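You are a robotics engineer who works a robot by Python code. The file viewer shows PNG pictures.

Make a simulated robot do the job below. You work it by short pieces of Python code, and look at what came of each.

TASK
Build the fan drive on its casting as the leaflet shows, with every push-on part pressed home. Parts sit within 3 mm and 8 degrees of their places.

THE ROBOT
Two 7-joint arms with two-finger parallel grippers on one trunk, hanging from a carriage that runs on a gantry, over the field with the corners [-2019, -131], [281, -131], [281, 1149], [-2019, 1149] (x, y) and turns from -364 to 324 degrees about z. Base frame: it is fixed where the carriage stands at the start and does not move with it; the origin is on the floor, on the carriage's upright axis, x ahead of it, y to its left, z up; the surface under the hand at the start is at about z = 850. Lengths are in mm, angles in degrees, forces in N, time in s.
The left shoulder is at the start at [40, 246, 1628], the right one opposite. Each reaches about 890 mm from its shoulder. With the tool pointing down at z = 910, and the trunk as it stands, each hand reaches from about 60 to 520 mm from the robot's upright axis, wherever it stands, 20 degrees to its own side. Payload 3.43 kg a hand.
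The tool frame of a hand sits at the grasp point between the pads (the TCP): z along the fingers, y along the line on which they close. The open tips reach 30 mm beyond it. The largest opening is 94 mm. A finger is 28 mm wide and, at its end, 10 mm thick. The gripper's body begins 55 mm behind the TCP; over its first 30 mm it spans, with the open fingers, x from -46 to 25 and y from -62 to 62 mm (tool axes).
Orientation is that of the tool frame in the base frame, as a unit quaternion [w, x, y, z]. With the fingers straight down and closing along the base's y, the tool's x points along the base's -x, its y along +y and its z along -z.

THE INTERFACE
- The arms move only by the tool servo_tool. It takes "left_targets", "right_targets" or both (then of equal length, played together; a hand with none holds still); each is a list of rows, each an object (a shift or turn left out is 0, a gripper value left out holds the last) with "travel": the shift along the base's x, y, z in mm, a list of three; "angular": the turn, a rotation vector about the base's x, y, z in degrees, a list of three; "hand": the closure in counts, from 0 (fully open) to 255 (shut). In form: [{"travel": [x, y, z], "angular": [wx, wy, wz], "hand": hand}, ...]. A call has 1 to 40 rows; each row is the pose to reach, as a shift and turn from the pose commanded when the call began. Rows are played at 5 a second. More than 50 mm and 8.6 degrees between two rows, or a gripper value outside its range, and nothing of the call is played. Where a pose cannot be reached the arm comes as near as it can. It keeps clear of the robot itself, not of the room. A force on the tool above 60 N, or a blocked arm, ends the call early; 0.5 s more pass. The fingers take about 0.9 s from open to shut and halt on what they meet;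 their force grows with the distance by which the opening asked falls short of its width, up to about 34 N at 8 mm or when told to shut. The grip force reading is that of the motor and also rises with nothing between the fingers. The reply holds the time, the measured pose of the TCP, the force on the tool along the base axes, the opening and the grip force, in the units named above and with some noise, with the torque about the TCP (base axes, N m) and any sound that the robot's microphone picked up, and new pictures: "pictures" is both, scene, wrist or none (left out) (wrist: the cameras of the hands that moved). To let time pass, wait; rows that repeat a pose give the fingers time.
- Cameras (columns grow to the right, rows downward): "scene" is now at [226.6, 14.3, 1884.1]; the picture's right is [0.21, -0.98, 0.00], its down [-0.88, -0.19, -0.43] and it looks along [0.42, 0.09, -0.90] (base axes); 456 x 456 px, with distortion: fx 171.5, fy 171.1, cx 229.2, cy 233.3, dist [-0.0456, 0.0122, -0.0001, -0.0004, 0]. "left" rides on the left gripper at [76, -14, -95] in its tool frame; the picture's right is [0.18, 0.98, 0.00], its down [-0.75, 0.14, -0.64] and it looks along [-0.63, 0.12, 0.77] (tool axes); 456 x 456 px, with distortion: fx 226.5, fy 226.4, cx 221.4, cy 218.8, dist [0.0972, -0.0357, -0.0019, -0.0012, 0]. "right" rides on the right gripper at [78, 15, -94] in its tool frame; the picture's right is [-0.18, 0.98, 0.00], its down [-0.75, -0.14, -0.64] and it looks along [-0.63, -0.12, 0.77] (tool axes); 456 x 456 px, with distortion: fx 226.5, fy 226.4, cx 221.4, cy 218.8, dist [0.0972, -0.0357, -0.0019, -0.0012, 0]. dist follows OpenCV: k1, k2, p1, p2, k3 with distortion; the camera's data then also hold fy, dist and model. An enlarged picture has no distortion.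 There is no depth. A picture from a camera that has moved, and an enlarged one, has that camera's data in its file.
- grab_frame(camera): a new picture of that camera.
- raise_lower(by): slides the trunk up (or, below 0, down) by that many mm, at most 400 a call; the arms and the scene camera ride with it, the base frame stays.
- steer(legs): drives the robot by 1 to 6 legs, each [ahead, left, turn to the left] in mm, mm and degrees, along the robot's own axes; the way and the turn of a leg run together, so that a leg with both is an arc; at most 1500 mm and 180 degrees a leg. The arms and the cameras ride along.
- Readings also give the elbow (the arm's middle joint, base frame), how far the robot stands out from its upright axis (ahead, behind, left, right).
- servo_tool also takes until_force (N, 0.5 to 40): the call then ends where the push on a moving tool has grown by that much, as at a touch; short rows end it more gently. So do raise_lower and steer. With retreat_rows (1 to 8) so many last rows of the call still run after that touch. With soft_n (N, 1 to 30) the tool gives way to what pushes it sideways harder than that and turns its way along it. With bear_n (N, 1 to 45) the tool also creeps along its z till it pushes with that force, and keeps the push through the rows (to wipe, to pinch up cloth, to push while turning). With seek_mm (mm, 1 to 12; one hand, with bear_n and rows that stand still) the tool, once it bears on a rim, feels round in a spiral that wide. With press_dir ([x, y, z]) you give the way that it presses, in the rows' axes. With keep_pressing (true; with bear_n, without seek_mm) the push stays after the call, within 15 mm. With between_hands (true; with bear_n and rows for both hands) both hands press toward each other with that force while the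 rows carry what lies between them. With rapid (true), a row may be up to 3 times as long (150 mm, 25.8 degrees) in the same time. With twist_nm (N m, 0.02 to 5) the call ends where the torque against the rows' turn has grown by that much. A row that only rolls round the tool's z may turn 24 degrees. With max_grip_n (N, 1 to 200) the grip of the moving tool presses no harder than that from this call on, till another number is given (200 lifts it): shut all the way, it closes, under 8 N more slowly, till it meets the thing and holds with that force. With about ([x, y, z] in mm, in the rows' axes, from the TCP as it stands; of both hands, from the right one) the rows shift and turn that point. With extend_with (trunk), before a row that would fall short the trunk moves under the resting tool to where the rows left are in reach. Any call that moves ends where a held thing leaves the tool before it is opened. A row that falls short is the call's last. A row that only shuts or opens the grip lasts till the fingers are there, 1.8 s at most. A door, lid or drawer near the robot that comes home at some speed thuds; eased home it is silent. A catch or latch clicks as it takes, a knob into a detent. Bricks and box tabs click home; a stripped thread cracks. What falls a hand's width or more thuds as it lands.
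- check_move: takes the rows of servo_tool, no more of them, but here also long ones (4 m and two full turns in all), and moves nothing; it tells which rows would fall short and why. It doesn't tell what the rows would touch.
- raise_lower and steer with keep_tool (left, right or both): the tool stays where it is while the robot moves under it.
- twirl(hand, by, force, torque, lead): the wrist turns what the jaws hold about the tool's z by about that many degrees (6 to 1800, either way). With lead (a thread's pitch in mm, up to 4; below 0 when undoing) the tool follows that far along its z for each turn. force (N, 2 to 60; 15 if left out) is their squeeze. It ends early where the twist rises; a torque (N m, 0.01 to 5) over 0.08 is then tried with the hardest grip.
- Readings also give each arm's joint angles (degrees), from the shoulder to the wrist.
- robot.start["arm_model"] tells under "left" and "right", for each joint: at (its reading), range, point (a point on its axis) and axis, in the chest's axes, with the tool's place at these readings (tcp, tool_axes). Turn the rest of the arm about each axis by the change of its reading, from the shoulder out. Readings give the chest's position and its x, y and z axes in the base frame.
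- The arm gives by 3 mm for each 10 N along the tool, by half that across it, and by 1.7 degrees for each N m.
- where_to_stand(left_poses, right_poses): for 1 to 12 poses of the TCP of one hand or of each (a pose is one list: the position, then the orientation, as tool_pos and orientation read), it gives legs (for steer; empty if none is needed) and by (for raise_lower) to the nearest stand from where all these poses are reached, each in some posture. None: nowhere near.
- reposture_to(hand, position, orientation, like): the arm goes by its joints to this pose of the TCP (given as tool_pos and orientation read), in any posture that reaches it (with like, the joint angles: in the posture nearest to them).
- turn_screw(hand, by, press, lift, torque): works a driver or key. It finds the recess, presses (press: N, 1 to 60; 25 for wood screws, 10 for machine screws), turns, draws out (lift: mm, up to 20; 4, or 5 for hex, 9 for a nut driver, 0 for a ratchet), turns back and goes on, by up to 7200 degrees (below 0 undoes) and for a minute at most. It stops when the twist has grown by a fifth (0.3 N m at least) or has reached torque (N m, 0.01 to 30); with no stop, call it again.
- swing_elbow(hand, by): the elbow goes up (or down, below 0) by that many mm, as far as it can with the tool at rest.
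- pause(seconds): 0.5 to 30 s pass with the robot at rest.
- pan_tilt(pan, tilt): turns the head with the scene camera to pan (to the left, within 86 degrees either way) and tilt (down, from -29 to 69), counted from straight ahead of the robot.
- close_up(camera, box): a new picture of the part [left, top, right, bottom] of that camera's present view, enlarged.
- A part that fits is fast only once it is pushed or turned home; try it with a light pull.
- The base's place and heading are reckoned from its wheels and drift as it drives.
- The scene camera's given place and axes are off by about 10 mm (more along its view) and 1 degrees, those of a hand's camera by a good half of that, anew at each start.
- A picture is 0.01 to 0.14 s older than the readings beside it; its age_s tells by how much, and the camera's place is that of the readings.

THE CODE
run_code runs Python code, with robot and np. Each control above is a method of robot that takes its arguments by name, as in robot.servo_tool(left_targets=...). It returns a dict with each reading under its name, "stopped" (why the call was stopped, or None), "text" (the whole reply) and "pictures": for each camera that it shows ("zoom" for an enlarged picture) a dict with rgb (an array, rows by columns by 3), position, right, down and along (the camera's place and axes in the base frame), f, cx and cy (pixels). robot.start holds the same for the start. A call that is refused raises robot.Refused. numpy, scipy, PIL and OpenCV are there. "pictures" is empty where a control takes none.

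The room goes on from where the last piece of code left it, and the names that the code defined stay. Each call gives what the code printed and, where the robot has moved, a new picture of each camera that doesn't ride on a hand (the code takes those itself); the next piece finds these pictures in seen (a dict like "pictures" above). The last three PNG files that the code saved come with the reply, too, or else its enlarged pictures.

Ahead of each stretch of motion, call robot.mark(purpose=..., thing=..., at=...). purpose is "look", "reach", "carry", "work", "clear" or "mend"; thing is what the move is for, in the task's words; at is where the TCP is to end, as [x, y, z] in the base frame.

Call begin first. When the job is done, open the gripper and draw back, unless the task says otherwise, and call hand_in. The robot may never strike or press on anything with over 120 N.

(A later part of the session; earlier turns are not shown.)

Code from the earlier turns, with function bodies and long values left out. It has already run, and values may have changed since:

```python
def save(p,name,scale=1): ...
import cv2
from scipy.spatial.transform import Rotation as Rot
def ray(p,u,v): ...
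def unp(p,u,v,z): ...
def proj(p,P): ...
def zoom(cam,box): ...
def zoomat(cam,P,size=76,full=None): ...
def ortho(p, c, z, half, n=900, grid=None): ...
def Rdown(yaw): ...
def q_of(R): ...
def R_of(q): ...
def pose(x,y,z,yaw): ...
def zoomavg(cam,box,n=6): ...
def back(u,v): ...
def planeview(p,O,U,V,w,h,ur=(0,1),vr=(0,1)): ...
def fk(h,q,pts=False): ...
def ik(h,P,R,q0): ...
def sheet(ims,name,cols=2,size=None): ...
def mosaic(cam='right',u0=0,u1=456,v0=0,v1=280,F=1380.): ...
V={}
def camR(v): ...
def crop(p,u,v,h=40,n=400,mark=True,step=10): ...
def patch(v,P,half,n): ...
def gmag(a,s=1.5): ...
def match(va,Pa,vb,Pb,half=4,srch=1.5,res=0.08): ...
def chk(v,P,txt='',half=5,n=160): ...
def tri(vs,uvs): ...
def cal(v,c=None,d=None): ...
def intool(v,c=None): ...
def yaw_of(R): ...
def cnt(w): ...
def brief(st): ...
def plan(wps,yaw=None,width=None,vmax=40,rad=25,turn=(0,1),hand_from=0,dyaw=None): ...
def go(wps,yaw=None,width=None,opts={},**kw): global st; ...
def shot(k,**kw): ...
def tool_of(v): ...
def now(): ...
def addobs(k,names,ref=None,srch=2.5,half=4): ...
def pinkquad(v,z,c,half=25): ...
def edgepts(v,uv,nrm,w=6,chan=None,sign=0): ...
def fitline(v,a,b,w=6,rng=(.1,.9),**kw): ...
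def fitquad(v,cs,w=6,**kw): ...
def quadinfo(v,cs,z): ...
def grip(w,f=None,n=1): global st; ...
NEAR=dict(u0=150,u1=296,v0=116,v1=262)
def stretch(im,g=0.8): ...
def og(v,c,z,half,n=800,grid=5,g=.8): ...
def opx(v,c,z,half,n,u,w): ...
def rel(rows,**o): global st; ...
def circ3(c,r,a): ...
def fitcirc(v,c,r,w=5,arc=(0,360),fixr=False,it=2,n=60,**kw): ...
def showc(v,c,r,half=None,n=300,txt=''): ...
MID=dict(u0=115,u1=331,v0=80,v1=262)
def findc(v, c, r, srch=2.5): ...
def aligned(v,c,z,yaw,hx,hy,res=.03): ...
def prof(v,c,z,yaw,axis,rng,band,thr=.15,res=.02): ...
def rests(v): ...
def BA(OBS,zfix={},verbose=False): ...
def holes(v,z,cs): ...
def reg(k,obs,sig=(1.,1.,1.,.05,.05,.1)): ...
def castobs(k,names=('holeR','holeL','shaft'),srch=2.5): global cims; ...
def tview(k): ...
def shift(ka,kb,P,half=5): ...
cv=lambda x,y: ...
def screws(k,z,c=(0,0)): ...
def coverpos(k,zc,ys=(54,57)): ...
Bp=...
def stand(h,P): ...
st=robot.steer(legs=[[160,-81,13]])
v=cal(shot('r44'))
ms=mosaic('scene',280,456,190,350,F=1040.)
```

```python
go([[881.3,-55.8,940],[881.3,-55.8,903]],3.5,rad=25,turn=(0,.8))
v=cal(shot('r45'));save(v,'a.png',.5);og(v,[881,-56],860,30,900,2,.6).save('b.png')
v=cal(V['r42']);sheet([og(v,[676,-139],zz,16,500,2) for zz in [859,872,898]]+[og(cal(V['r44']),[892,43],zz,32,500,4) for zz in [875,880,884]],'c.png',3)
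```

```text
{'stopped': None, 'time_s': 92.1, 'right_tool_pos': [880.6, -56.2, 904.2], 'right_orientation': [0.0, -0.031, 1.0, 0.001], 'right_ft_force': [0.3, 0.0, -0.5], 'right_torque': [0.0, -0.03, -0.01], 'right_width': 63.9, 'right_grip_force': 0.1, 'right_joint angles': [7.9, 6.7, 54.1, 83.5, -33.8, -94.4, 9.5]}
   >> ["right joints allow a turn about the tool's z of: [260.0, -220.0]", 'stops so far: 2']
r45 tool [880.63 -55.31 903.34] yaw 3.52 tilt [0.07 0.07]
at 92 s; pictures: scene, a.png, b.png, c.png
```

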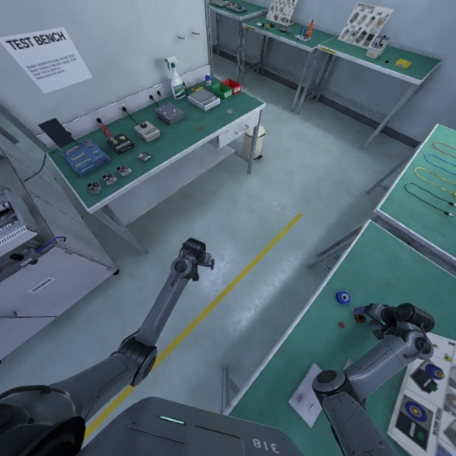

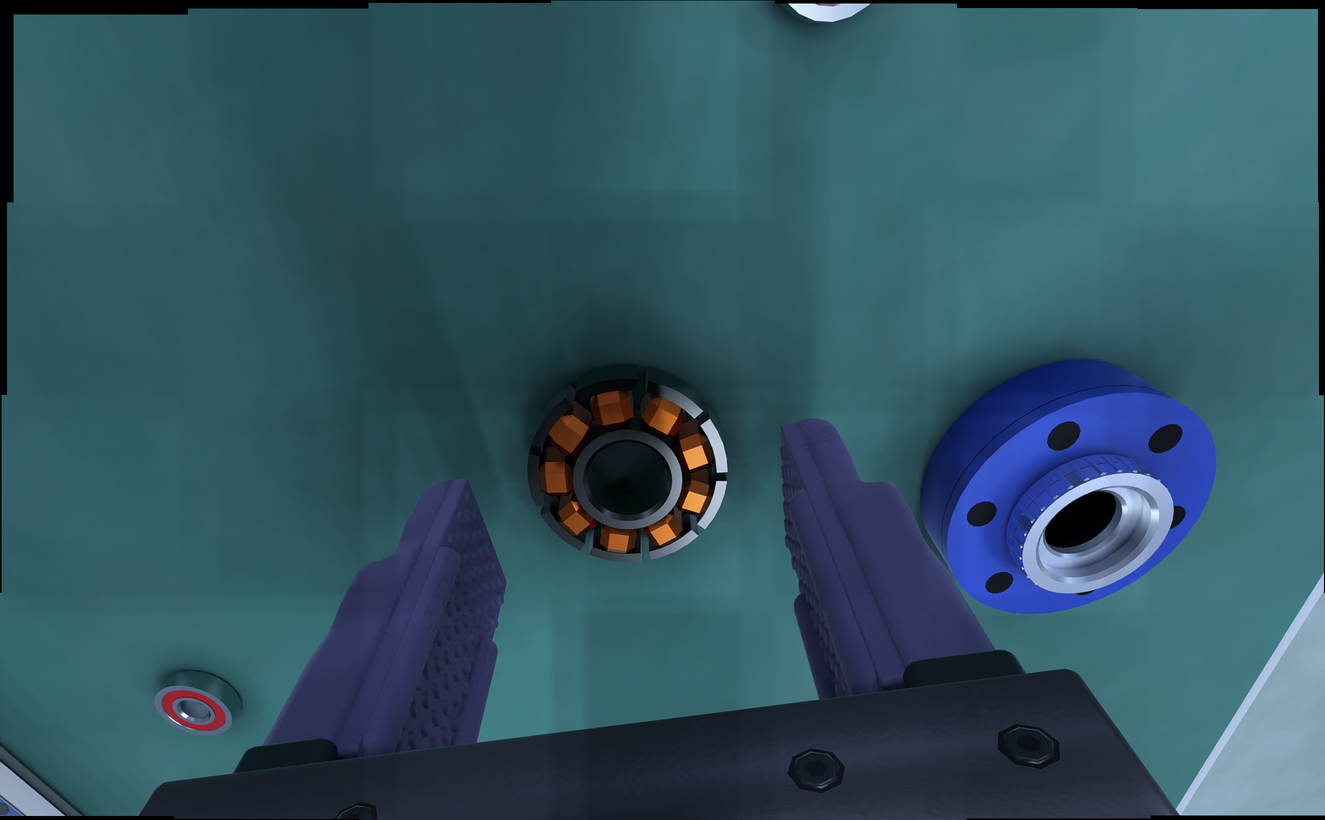

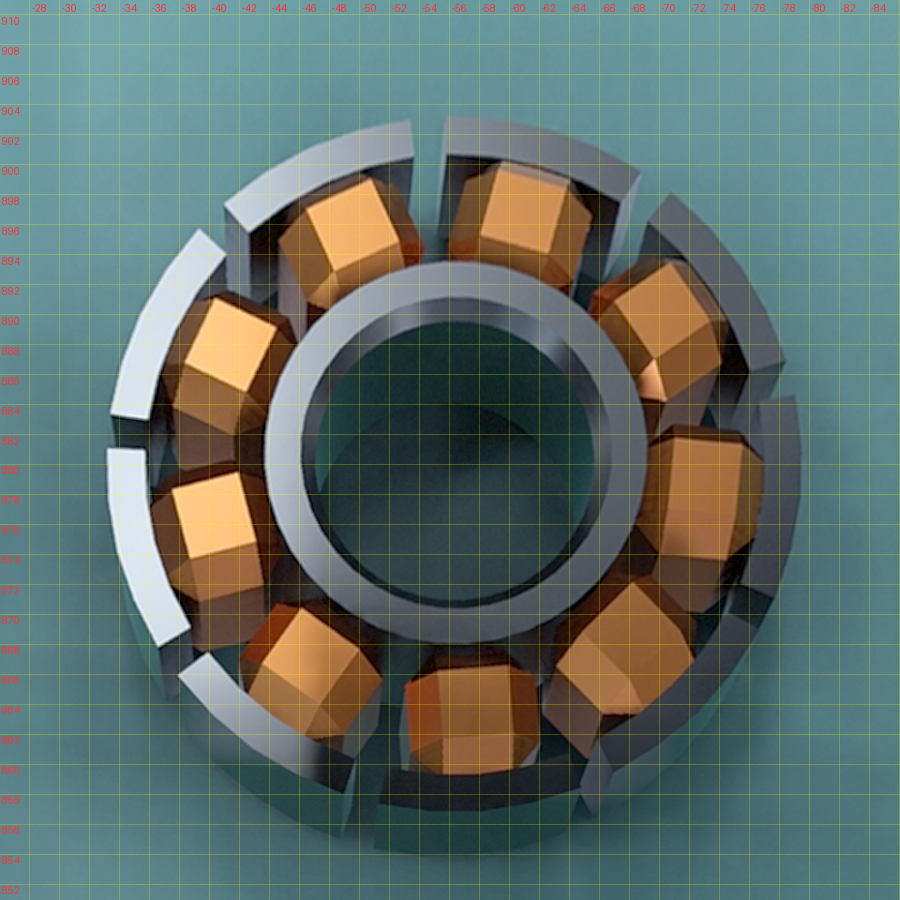

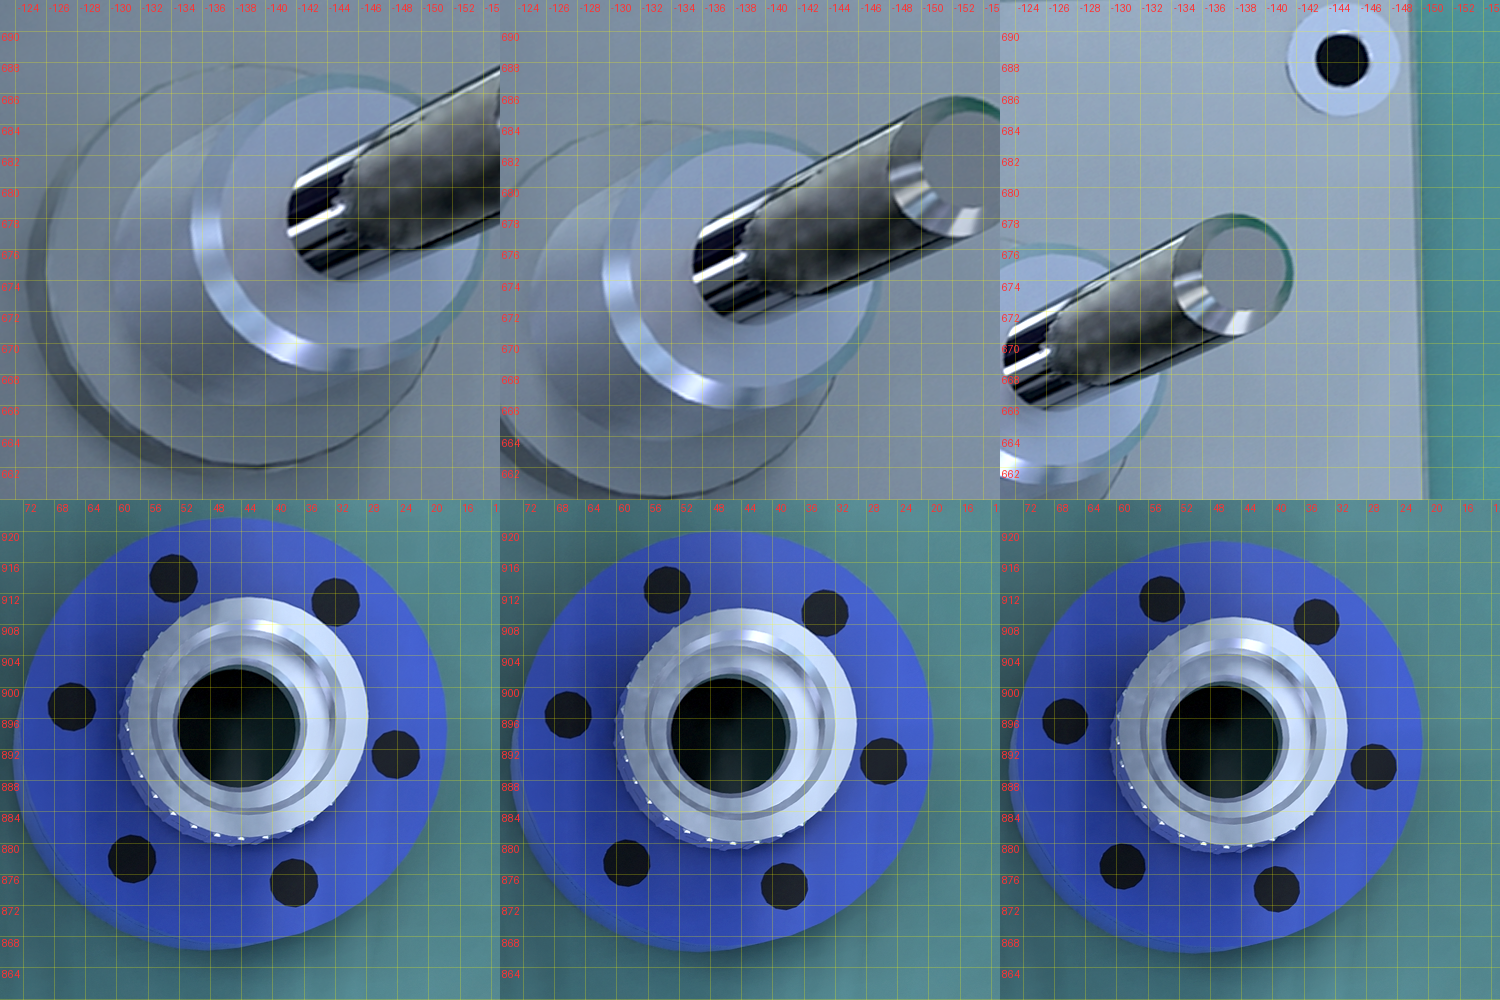

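```python
rel([(-.5,-.9,-9,None,56),(-.5,-.9,-20.2,None,56),(-.5,-.9,-20.2,None,0)],max_grip_n=32)
v=cal(shot('r46',**MID));zs=861-v['P'][2];t=tview('r46')
c,r,e=fitcirc(t,findc(t,np.array([0,0,zs]),12.6),12.6,w=3);print(c,r,e);STAT=(c,r)
if 43<st['right_width']<48:
    robot.mark(purpose='carry',thing='stator',at=[674.5,-139,891.6])
    go([[880.2,-56,945],[674.5,-138.7,945],[674.5,-138.7,936]],2.0,rad=30)
    v=cal(shot('r47',u0=80,u1=366,v0=40,v1=256));save(v,'a.png',.7);t=tview('r47')
    c,r,e=fitcirc(t,c,r,w=3);print(c,r,e)
    sheet([showc(t,c,r,26,600),og(t,[0,0],898-v['P'][2],16,600,2)],'b.png')
```

```text
{'stopped': None, 'time_s': 94.0, 'right_tool_pos': [881.6, -56.4, 882.1], 'right_orientation': [-0.001, -0.031, 1.0, 0.002], 'right_ft_force': [-1.2, 0.1, -0.1], 'right_torque': [0.02, 0.01, -0.02], 'right_width': 44.9, 'right_grip_force': 34.0, 'right_joint angles': [6.8, 8.1, 52.4, 79.9, -32.8, -90.7, 10.1]}
   >> ["right joints allow a turn about the tool's z of: [340.0, -270.0]", 'stops so far: 2']
r46 tool [881.18 -56.36 882.74] yaw 3.55 tilt [-0.03  0.16]
[ -0.16   0.   -21.74] 12.68434429437382 0.02480872488731567
{'stopped': None, 'time_s': 98.9, 'right_tool_pos': [674.7, -137.8, 935.7], 'right_orientation': [0.001, -0.016, 1.0, 0.0], 'right_ft_force': [0.3, -0.7, -1.2], 'right_torque': [0.03, 0.02, -0.01], 'right_width': 44.9, 'right_grip_force': 33.9, 'right_joint angles': [-32.0, 106.8, -48.7, 116.7, -8.0, -12.3, 134.6]}
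   >> ["right joints allow a turn about the tool's z of: [40.0, -320.0]", 'stops so far: 2']
r47 tool [ 675.05 -137.2   935.61] yaw 1.88 tilt [ 0.1  -0.01]
[  0.1    0.01 -21.74] 12.672316371638122 0.026439080085865818
at 99 s; pictures: scene, a.png, b.png
```

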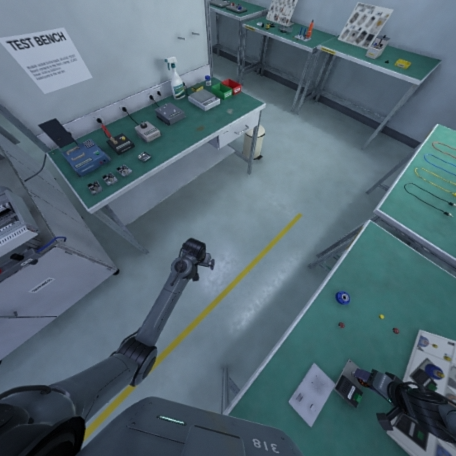

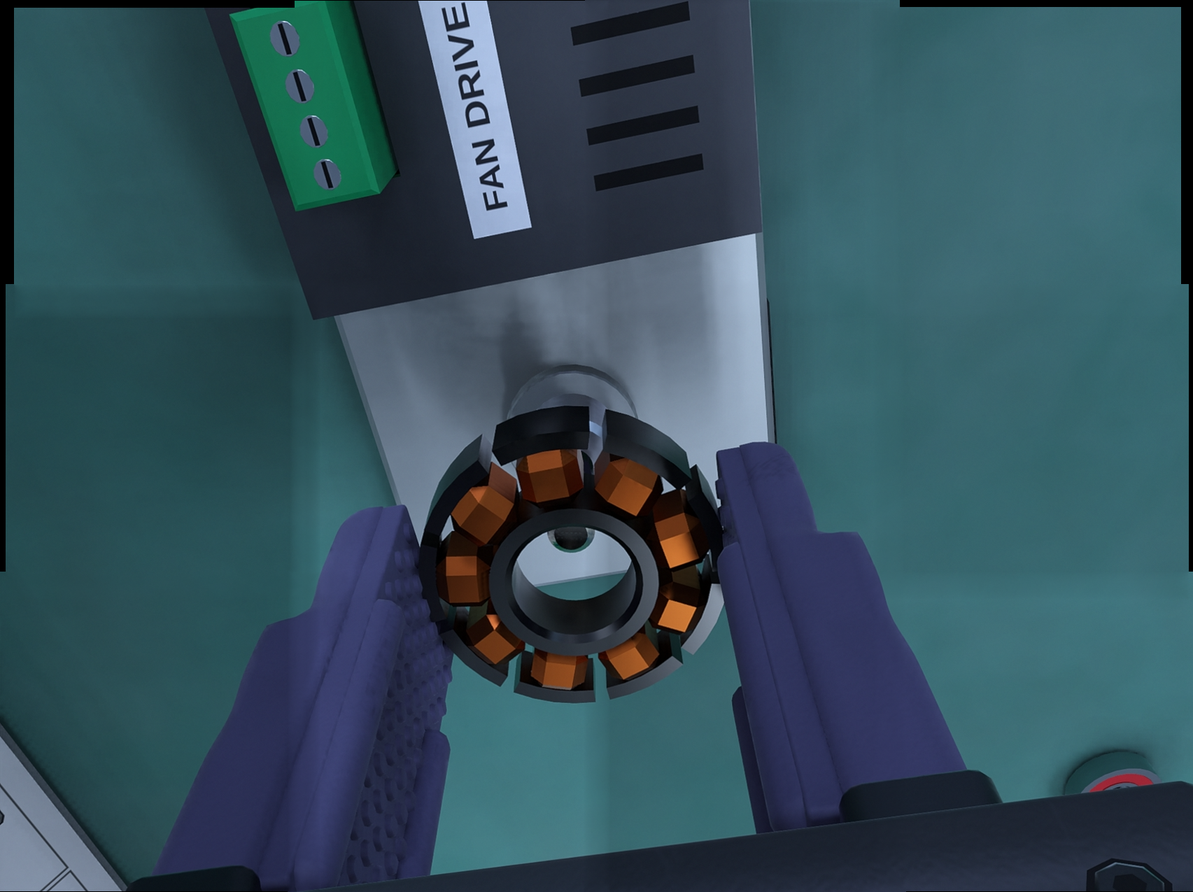

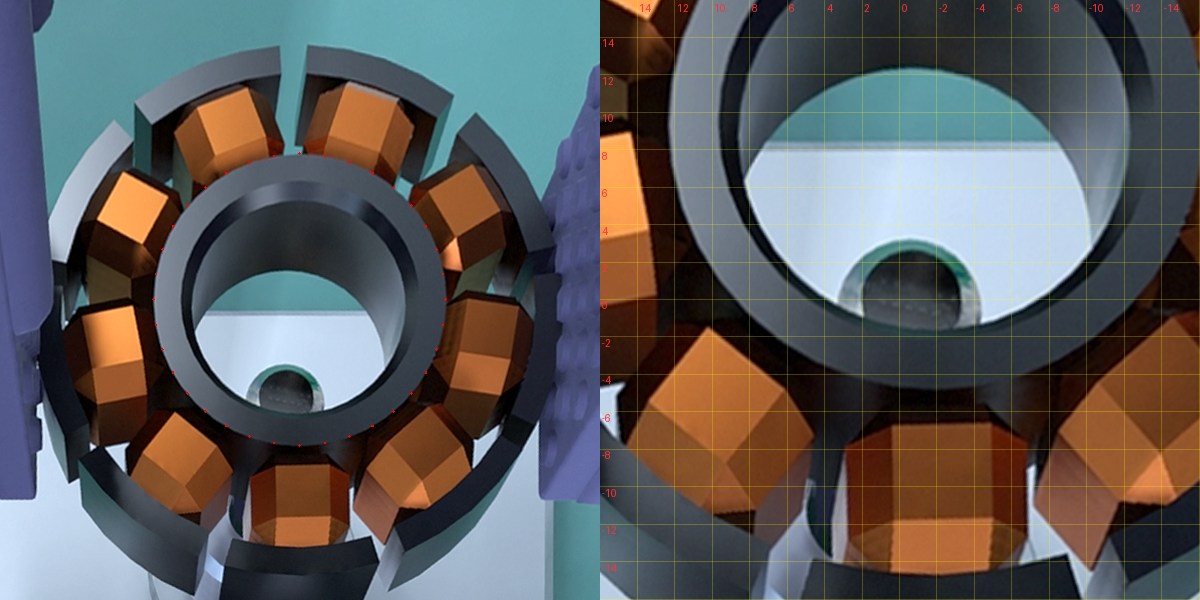

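```python
print(st['right_elbow'])
TOP=dict(u0=80,u1=366,v0=10,v1=262)
def where(k,shaft=True):
    t=tview(k);P,R=tool_of(V[k]);zc=876.3-P[2];o=CG
    def ln(a,b,w):
        l=fitline(t,*proj(t,[[a[0]+o[0],a[1]+o[1],zc],[b[0]+o[0],b[1]+o[1],zc]]),w,rng=(0,1),chan=[1,1,1]);return l
    # label (white on black) gives place and height; cover edge gives the turn
    a,X,Y=aligned(t,[-55+o[0],-3+o[1]],zc,0,20,9,.05);m=(a.min(-1)>.6*np.percentile(a.min(-1),90)).astype(np.uint8);m[X>-38+o[0]]=0
    ii,jj=np.nonzero(cv2.morphologyEx(m,cv2.MORPH_OPEN,np.ones((9,9),np.uint8)));xf=X[ii.min()];yc=(Y[jj.min()]+Y[jj.max()])/2
    o=np.array([xf+40.5,yc+3.1])
    F=ln((-33.7,-25),(-33.7,28),8);L=ln((-58,36),(-38,36),5);Rr=ln((-58,-36),(-38,-36),6)
    A,B=[unp(t,*(x[:2]/x[2]),zc) for x in (np.cross(F,L),np.cross(F,Rr))];w=np.linalg.norm(A-B)
    s=72.1/w;C=t['position'];A,B=C+s*(A-C),C+s*(B-C);e=(A-B)/72.1;M=(A+B)/2;S=M+33.7*np.array([e[1],-e[0],0])
    print(k,'w %.2f'%w,'tool z by picture %.2f (read %.2f)'%(876.3-M[2],P[2]),'axis',S[:2],'turn %.2f'%np.degrees(-e[0]),'label',o)
    if shaft:
        c,r,err=fitcirc(t,findc(t,np.array([S[0],S[1],M[2]+21.7]),2.7,1.2),2.7,w=2);print('   shaft top',c,'r %.2f e %.3f'%(r,err))
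    return S
CG=np.zeros(2)
where('r47',False)
rel([(-.2,-.6,-6),(-.2,-.6,-18),(-.2,-.6,-27)])
v=cal(shot('r48',**TOP));save(v,'a.png',.7);S=where('r48');t=tview('r48');print(fitcirc(t,c,r,w=3,arc=(40,320)))
```

```text
[683.2, -198.5, 1483.8]
Traceback (most recent call last):
  File "code66", line 19, in <module>
    where('r47',False)
    ~~~~~^^^^^^^^^^^^^
  File "code66", line 9, in where
    ii,jj=np.nonzero(cv2.morphologyEx(m,cv2.MORPH_OPEN,np.ones((9,9),np.uint8)));xf=X[ii.min()];yc=(Y[jj.min()]+Y[jj.max()])/2
                                                                                      ~~~~~~^^
ValueError: zero-size array to reduction operation minimum which has no identity
at 99 s; pictures: none, as the robot has not moved
```

```python
def where(k,shaft=True):
    t=tview(k);P,R=tool_of(V[k]);zc=876.3-P[2]
    a,X,Y=aligned(t,[-47,-3],zc,0,10,9,.05);X=X-47;Y=Y-3;m=(a.min(-1)>.7*np.percentile(a.min(-1),90)).astype(np.uint8)
    ii,jj=np.nonzero(cv2.morphologyEx(m,cv2.MORPH_OPEN,np.ones((9,9),np.uint8)));o=np.array([X[ii.min()]+40.5,(Y[jj.min()]+Y[jj.max()])/2+3.05])
    def ln(a,b,w): return fitline(t,*proj(t,[[a[0]+o[0],a[1]+o[1],zc],[b[0]+o[0],b[1]+o[1],zc]]),w,rng=(0,1))
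    F=ln((-33.7,-25),(-33.7,28),8);L=ln((-58,36),(-38,36),6);Rr=ln((-46,-36),(-36,-36),8)
    A,B=[unp(t,*(x[:2]/x[2]),zc) for x in (np.cross(F,L),np.cross(F,Rr))];w=np.linalg.norm(A-B)
    s=72.1/w;C=t['position'];A,B=C+s*(A-C),C+s*(B-C);e=(A-B)/72.1;M=(A+B)/2;S=M+33.7*np.array([e[1],-e[0],0])
    print(k,'w %.2f'%w,'tool z by picture %.2f (read %.2f)'%(876.3-M[2],P[2]),'axis',S[:2],'turn %.2f'%np.degrees(-e[0]),'label',o)
    if shaft:
        c,r,err=fitcirc(t,findc(t,np.array([S[0],S[1],M[2]+21.7]),2.7,1.2),2.7,w=2);print('   shaft top',c,'r %.2f e %.3f'%(r,err))
    return S
where('r47',False)
rel([(-.2,-.6,-6),(-.2,-.6,-18),(-.2,-.6,-27)])
v=cal(shot('r48',**TOP));save(v,'a.png',.7);S=where('r48');t=tview('r48');print(fitcirc(t,c,r,w=3,arc=(40,320)))
```

```text
r47 w 71.92 tool z by picture 936.01 (read 935.61) axis [-0.1  -0.73] turn 0.01 label [-0.4 -0.5]
{'stopped': None, 'time_s': 100.0, 'right_tool_pos': [673.5, -138.5, 908.4], 'right_orientation': [0.0, -0.016, 1.0, 0.0], 'right_ft_force': [0.4, -0.4, -0.4], 'right_torque': [0.0, -0.02, 0.01], 'right_width': 44.9, 'right_grip_force': 34.1, 'right_joint angles': [-32.6, 100.9, -46.4, 112.6, -10.7, -13.1, 131.9]}
   >> ["right joints allow a turn about the tool's z of: [40.0, -310.0]", 'stops so far: 2']
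r48 tool [ 673.59 -139.38  909.3 ] yaw 1.85 tilt [ 0.1  -0.03]
r48 w 72.23 tool z by picture 909.04 (read 909.30) axis [1.6  1.77] turn -0.03 label [1.5  1.82]
   shaft top [  1.67   1.68 -11.04] r 2.70 e 0.022
(array([  0.1 ,   0.01, -21.74]), np.float64(12.679765726712658), np.float64(0.024662804514984593))
at 100 s; pictures: scene, a.png
```

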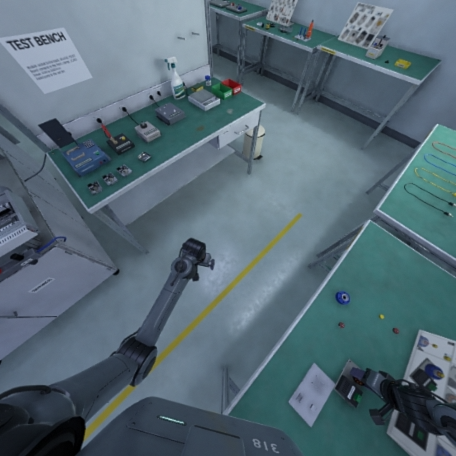

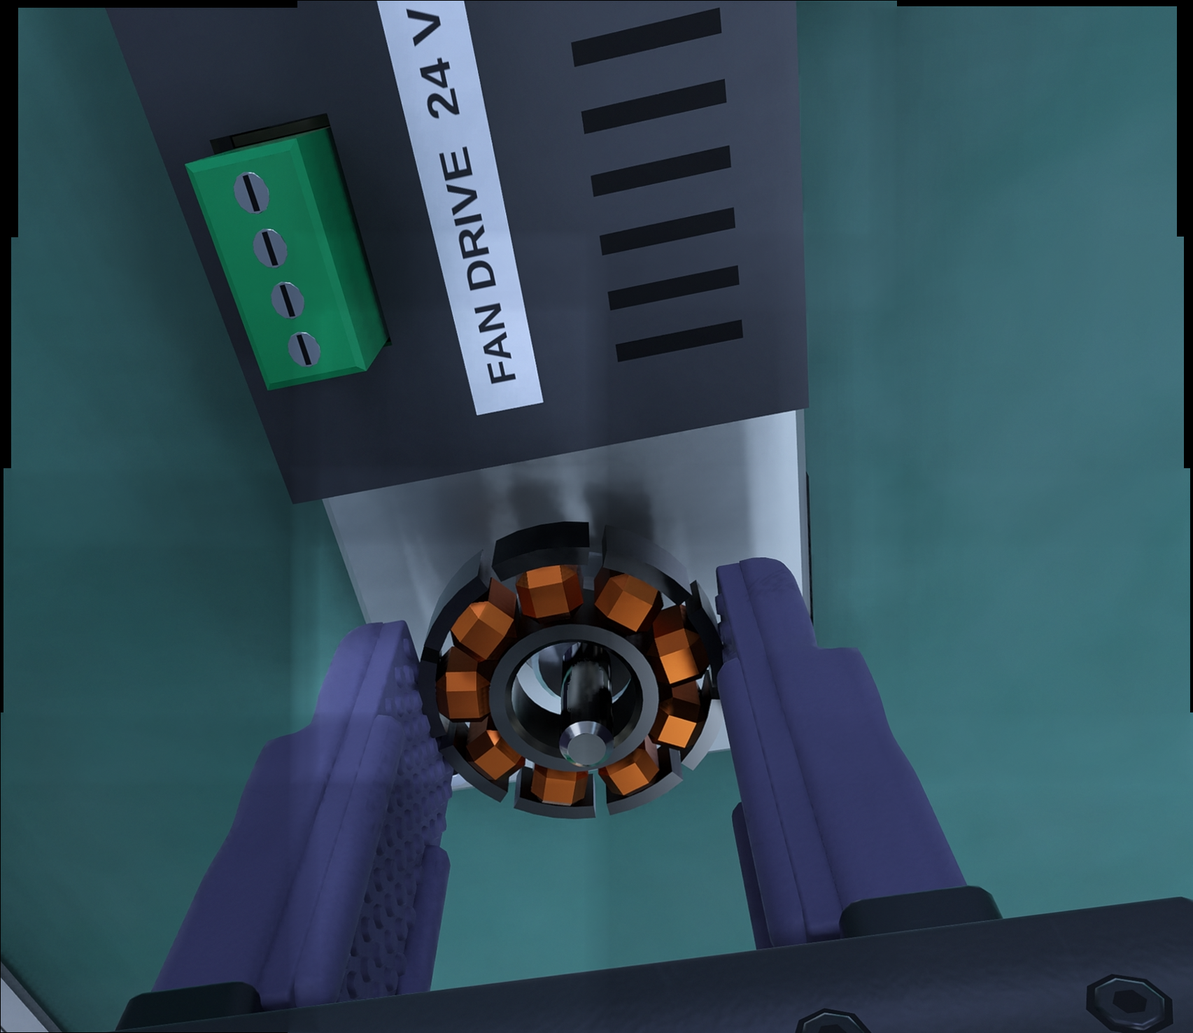

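```python
rel([(1.3,1.5,-h) for h in [.8,3,6,10,14,16.5,18,19.5,21,22,23]],until_force=7)
v=cal(shot('r49',**TOP));save(v,'a.png',.7);S=where('r49');t=tview('r49');print(fitcirc(t,c,r,w=3,arc=(40,320)))
```

```text
{'stopped': "stopped in row 9 (right hand): the force on the tool changed by as much as was asked; the commanded pose now lies on the row's line, as far along as the tool got", 'time_s': 102.3, 'right_tool_pos': [675.5, -136.9, 891.6], 'right_orientation': [-0.001, -0.016, 1.0, 0.001], 'right_ft_force': [0.3, 0.6, 0.2], 'right_torque': [0.05, 0.02, -0.02], 'right_width': 44.9, 'right_grip_force': 34.1, 'right_joint angles': [-32.2, 96.9, -44.6, 109.7, -13.2, -13.1, 130.0]}
   >> ["right joints allow a turn about the tool's z of: [40.0, -310.0]", 'heard: snap', 'stops so far: 2', "stopped in row 9 (right hand): the force on the tool changed by as much as was asked; the commanded pose now lies on the row's line, as far along as the tool got"]
r49 tool [ 676.37 -137.97  892.16] yaw 1.83 tilt [-0.03  0.23]
r49 w 72.13 tool z by picture 892.11 (read 892.16) axis [-1.05  0.42] turn 0.11 label [-1.2   0.42]
   shaft top [-1.02  0.37  5.89] r 2.69 e 0.022
(array([  0.1 ,   0.01, -21.74]), np.float64(12.676713335154608), np.float64(0.023472660261777634))
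at 102 s; pictures: scene, a.png
```

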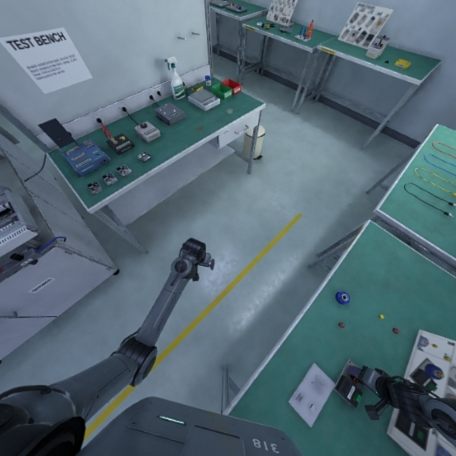

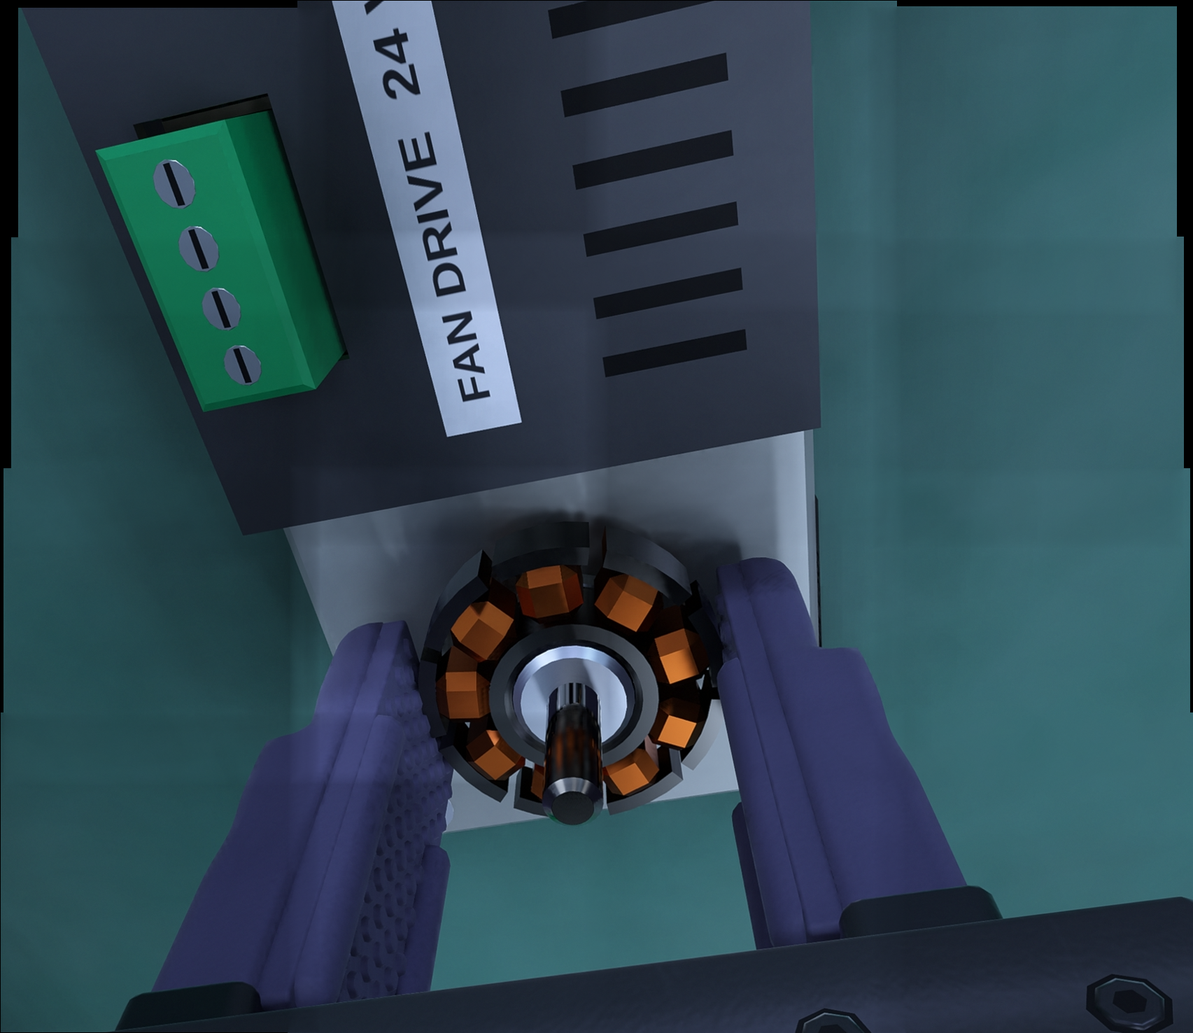

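```python
robot.mark(purpose='work',thing='stator',at=[675.5,-138,892])
def presspull(dn=4.5,up=3.6):
    rel([(0,0,-dn*.55),(0,0,-dn),(0,0,-dn),(0,0,0),(0,0,up*.6),(0,0,up),(0,0,up),(0,0,up)])
presspull()
v=cal(shot('r50',**TOP));S=where('r50')
```

```text
{'stopped': None, 'time_s': 103.9, 'right_tool_pos': [675.2, -137.7, 895.1], 'right_orientation': [0.001, -0.015, 1.0, 0.002], 'right_ft_force': [-0.1, 0.0, -4.3], 'right_torque': [0.03, -0.14, 0.01], 'right_width': 44.9, 'right_grip_force': 33.6, 'right_joint angles': [-32.2, 97.5, -45.0, 110.2, -12.7, -13.3, 130.2]}
   >> ['right_mean force: [0.19, -0.07, -3.65]', "right joints allow a turn about the tool's z of: [40.0, -310.0]", 'stops so far: 2']
r50 tool [ 675.24 -138.4   895.32] yaw 1.78 tilt [0.23 0.18]
r50 w 72.74 tool z by picture 894.25 (read 895.32) axis [-0.36 -0.25] turn 0.10 label [-0.35 -0.05]
   shaft top [0.54 0.05 3.75] r 2.75 e 0.005
at 104 s; pictures: scene, 1211_zoom.png, 1212_zoom.png, 1213_zoom.png
```

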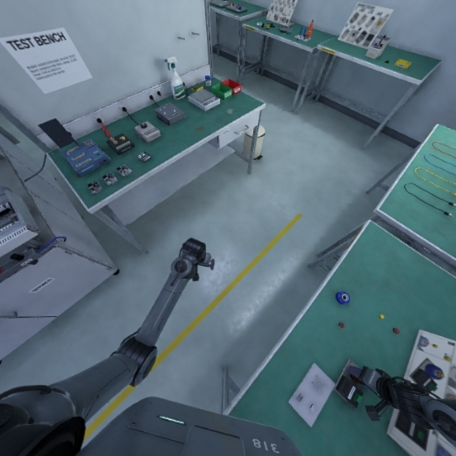

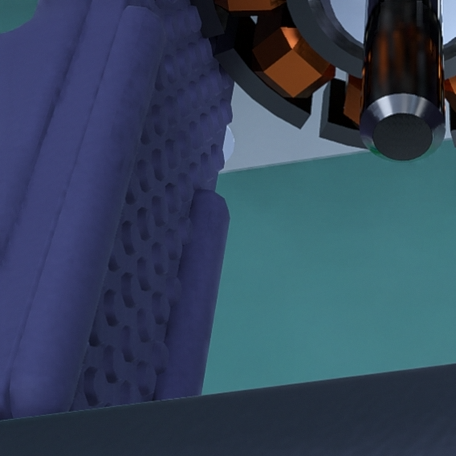

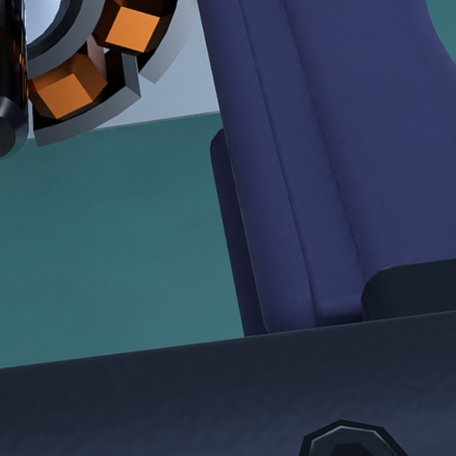

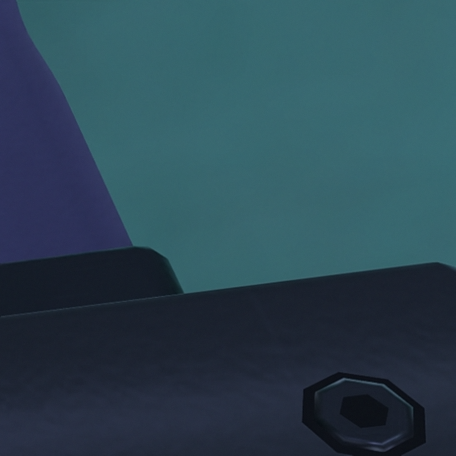

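```python
rel([(0,0,-2.2),(0,0,-3.8),(0,0,-3.8,None,56)])
robot.mark(purpose='reach',thing='first bearing',at=[793.3,-12.5,883])
go([[675.5,-138,944],[793.3,-12.5,935],[793.3,-12.5,897]],2,40,rad=20,hand_from=.3)
v=cal(shot('r51',**MID));t=tview('r51');zb=857-v['P'][2]
def brg(t,z,c0=(0,0),srch=4):
    c,r,e=fitcirc(t,findc(t,np.array([*c0,z]),9.0,srch),9.0,w=3,chan=[1,-1,0],sign=-1);print('bearing',c,'r %.2f e %.3f'%(r,e));return c,r
c,r=brg(t,zb);v45=cal(V['r45']);c2,r2=brg(v45,857,unp(v45,388,1420,857)[:2])
sheet([showc(t,c,r,16,600),showc(v45,c2,r2,16,600)],'a.png')
```

```text
{'stopped': None, 'time_s': 105.0, 'right_tool_pos': [675.4, -138.4, 892.8], 'right_orientation': [0.001, -0.015, 1.0, 0.002], 'right_ft_force': [-0.3, -1.4, 1.1], 'right_torque': [0.02, 0.0, -0.01], 'right_width': 56.2, 'right_grip_force': 0.1, 'right_joint angles': [-32.2, 97.1, -45.0, 109.9, -12.7, -13.3, 129.9]}
   >> ["right joints allow a turn about the tool's z of: [40.0, -310.0]", 'stops so far: 2']
{'stopped': None, 'time_s': 107.2, 'right_tool_pos': [794.1, -11.7, 895.4], 'right_orientation': [0.001, -0.015, 1.0, 0.002], 'right_ft_force': [-0.5, -0.4, -0.4], 'right_torque': [0.0, 0.01, 0.02], 'right_width': 40.2, 'right_grip_force': 0.1, 'right_joint angles': [-8.3, 69.1, -22.5, 96.7, -60.9, -24.0, 124.9]}
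   >> ["right joints allow a turn about the tool's z of: [60.0, -300.0]", 'stops so far: 2']
r51 tool [794.05 -12.22 895.65] yaw 1.76 tilt [0.17 0.19]
bearing [ -0.17   0.   -38.65] r 8.94 e 0.029
bearing [ 943.68 -200.24  857.  ] r 8.95 e 0.037
at 107 s; pictures: scene, a.png
```

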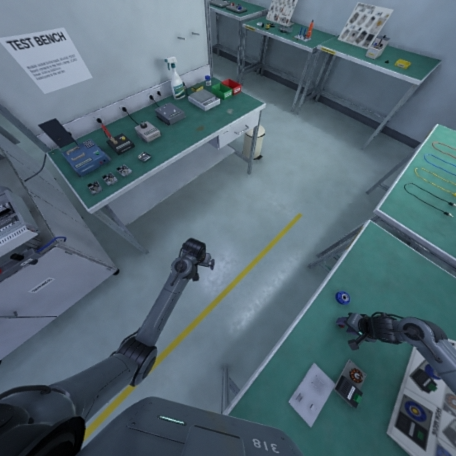

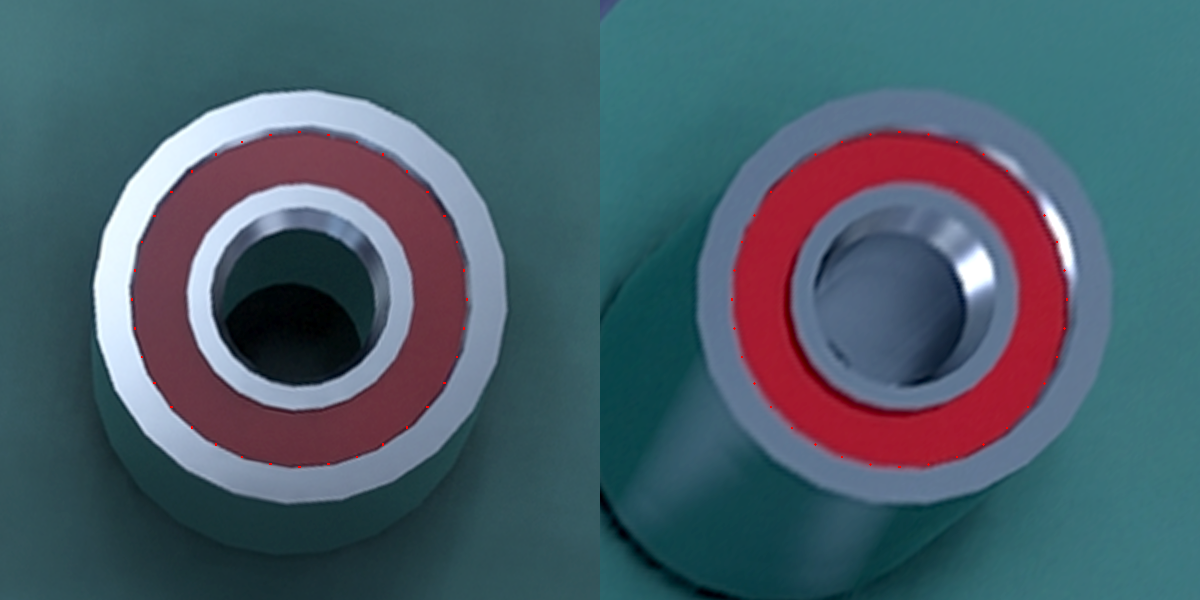

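```python
rel([(0,0,-6,None,32),(0,0,-12.4,None,32),(0,0,-12.4,None,0)],max_grip_n=32)
v=cal(shot('r52',**NEAR));t=tview('r52');zB=857-v['P'][2];c,r=brg(t,zB)
def brg2(k,z,c):
    t=tview(k);a=fitcirc(t,[c[0],c[1],z],6.0,w=4,chan=[1,-1,0],sign=1);print(' inner ring',a[0],'r %.2f'%a[1],' x edges',prof(t,[0,0],z,0,'x',(-17,14),(-1.5,.5),.25));return a[0]
brg2('r52',zB,c)
if 20<st['right_width']<23:
    robot.mark(purpose='carry',thing='first bearing',at=[675,-138,905])
    go([[794,-12.2,945],[675,-138,945],[675,-138,935]],2.0,rad=30)
    v=cal(shot('r53',**TOP));save(v,'a.png',.7);S=where('r53',False);brg2('r53',zB,c)
```

```text
{'stopped': None, 'time_s': 108.5, 'right_tool_pos': [794.2, -12.1, 883.6], 'right_orientation': [0.002, -0.021, 1.0, 0.002], 'right_ft_force': [0.2, 0.3, -0.1], 'right_torque': [0.01, -0.01, 0.03], 'right_width': 20.1, 'right_grip_force': 33.9, 'right_joint angles': [-7.6, 67.5, -23.4, 94.7, -59.9, -24.6, 122.4]}
   >> ["right joints allow a turn about the tool's z of: [70.0, -300.0]", 'stops so far: 2']
r52 tool [794.42 -11.74 883.65] yaw 2.43 tilt [0.23 0.17]
bearing [ -0.15   0.07 -26.65] r 9.00 e 0.044
 inner ring [  0.02   0.05 -26.65] r 6.02  x edges [(-10.92, 102), (-9.08, -132), (-5.96, 195), (-4.74, -175), (3.6, 89), (4.74, 156), (5.96, -203), (8.76, 58), (9.08, 203), (10.96, -232)]
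{'stopped': None, 'time_s': 110.6, 'right_tool_pos': [674.6, -137.2, 937.2], 'right_orientation': [0.0, -0.015, 1.0, 0.001], 'right_ft_force': [-0.2, 0.3, 0.2], 'right_torque': [0.02, -0.02, -0.03], 'right_width': 20.1, 'right_grip_force': 33.8, 'right_joint angles': [-31.9, 106.8, -48.9, 116.8, -7.8, -12.3, 134.5]}
   >> ["right joints allow a turn about the tool's z of: [40.0, -320.0]", 'stops so far: 2']
r53 tool [ 674.98 -137.57  936.58] yaw 1.80 tilt [0.06 0.12]
r53 w 72.40 tool z by picture 935.90 (read 936.58) axis [-1.11 -1.1 ] turn 0.08 label [-1.15 -1.08]
 inner ring [  0.04   0.05 -26.65] r 6.01  x edges [(-10.9, 89), (-9.06, -84), (-5.94, 110), (-4.72, -80), (-4.24, 47), (-3.88, 36), (-3.0, -36), (-2.48, -36), (-2.12, 50), (-0.18, 79), (0.36, -87), (3.62, 84), (4.78, 42), (5.98, -126), (8.76, 80), (9.12, 70), (10.96, -74)]
at 111 s; pictures: scene, a.png
```

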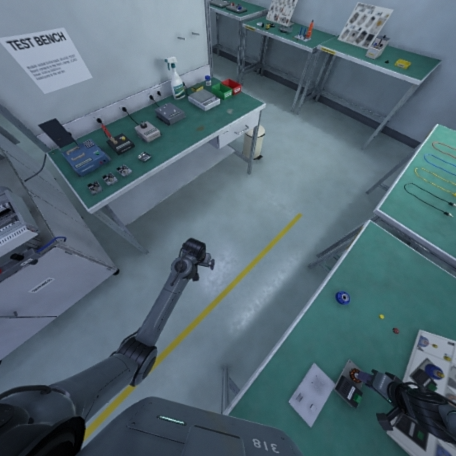

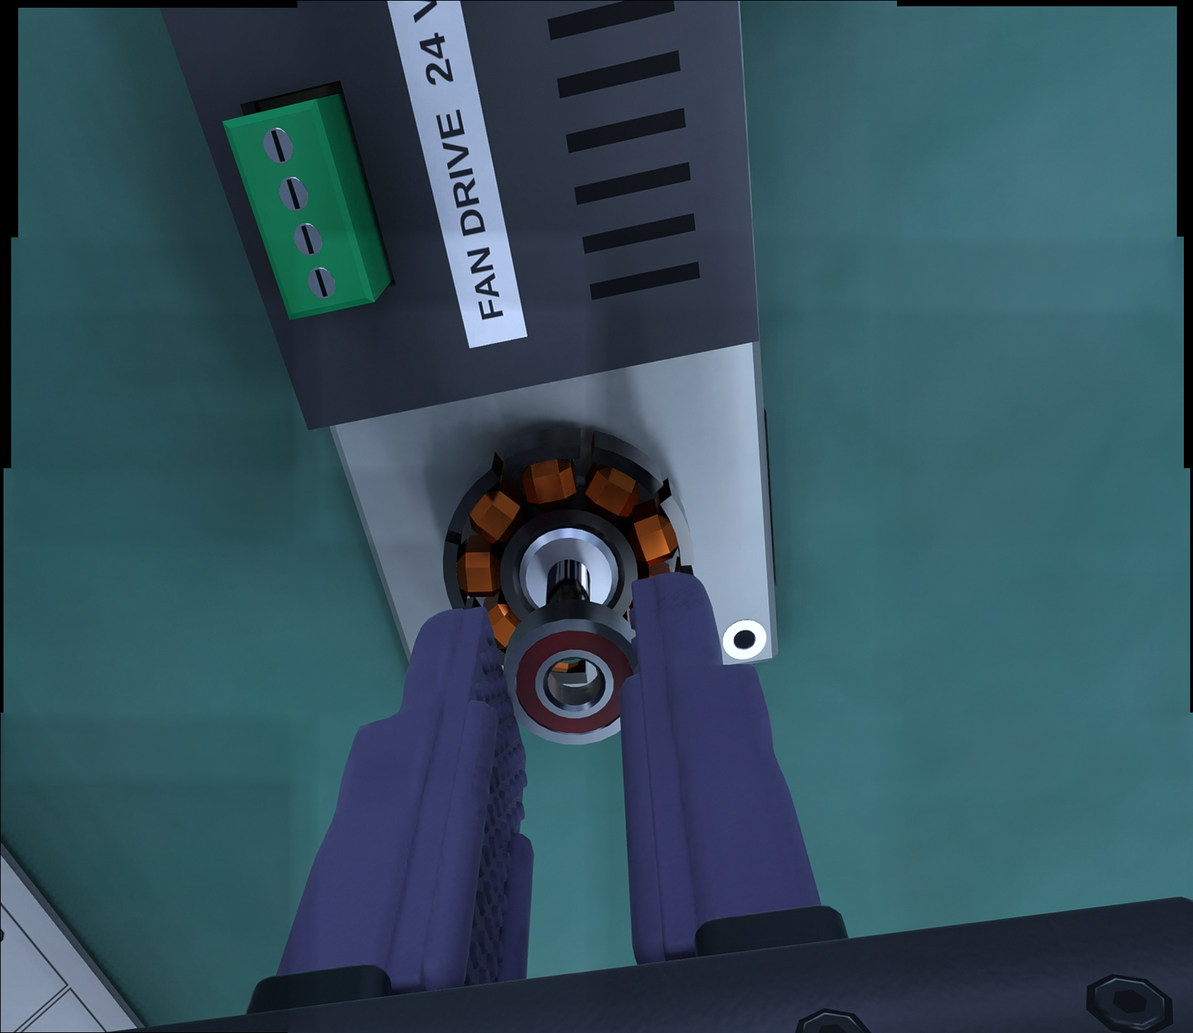

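```python
rel([(-.6,-.6,-2.2)])
v=cal(shot('r54',**TOP));save(v,'a.png',.5);S=where('r54',False)
```

```text
{'stopped': None, 'time_s': 111.1, 'right_tool_pos': [673.2, -138.5, 932.2], 'right_orientation': [0.0, -0.015, 1.0, 0.001], 'right_ft_force': [-0.2, 1.0, 0.9], 'right_torque': [0.03, -0.02, -0.03], 'right_width': 20.1, 'right_grip_force': 33.9, 'right_joint angles': [-32.1, 106.3, -48.9, 116.4, -7.8, -12.4, 134.2]}
   >> ["right joints allow a turn about the tool's z of: [40.0, -310.0]", 'stops so far: 2']
r54 tool [ 674.01 -138.78  933.25] yaw 1.75 tilt [0.12 0.12]
r54 w 72.27 tool z by picture 932.89 (read 933.25) axis [-0.05  0.42] turn 0.11 label [-0.15  0.35]
at 111 s; pictures: scene, a.png
```

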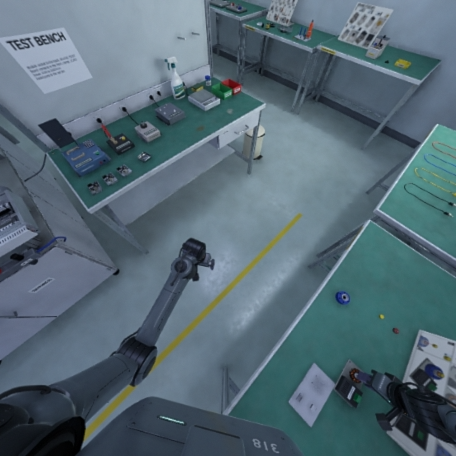

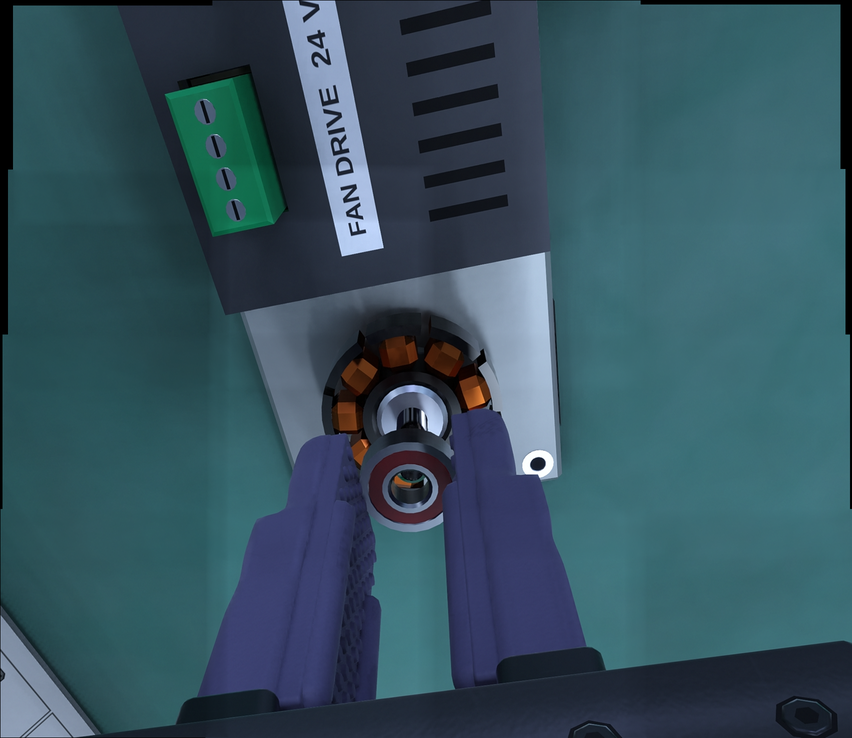

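```python
rel([(.5*min(h,27)/27,.3+.6*min(h,27)/27,-h) for h in [2,4.5,9,14,19,24,26.5,28,29.5,31,32,33]],until_force=7)
v=cal(shot('r55',**TOP));save(v,'a.png',.7);S=where('r55');brg2('r55',zB,c)
```

```text
{'stopped': "stopped in row 9 (right hand): the force on the tool changed by as much as was asked; the commanded pose now lies on the row's line, as far along as the tool got", 'time_s': 113.4, 'right_tool_pos': [674.9, -137.5, 906.9], 'right_orientation': [0.0, -0.015, 1.0, 0.001], 'right_ft_force': [-0.5, -0.3, -0.2], 'right_torque': [0.0, -0.03, 0.0], 'right_width': 20.1, 'right_grip_force': 34.0, 'right_joint angles': [-32.3, 100.2, -46.1, 112.3, -11.2, -13.3, 131.6]}
   >> ["right joints allow a turn about the tool's z of: [40.0, -310.0]", 'stops so far: 2', "stopped in row 9 (right hand): the force on the tool changed by as much as was asked; the commanded pose now lies on the row's line, as far along as the tool got"]
r55 tool [ 674.64 -137.54  906.3 ] yaw 1.72 tilt [0.08 0.14]
r55 w 72.11 tool z by picture 906.28 (read 906.30) axis [-0.31 -0.  ] turn 0.23 label [-0.45 -0.1 ]
   shaft top [-0.21 -0.05 -8.28] r 2.69 e 0.037
 inner ring [  0.06   0.05 -26.65] r 6.00  x edges [(-15.98, 30), (-13.84, 32), (-10.92, 22), (-9.06, -28), (-5.96, 46), (-4.74, -40), (-4.22, 28), (-2.14, -20), (-0.16, 12), (0.16, 14), (0.74, 13), (6.66, 49), (6.84, 44), (8.5, -13), (9.02, -27)]
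at 113 s; pictures: scene, a.png
```

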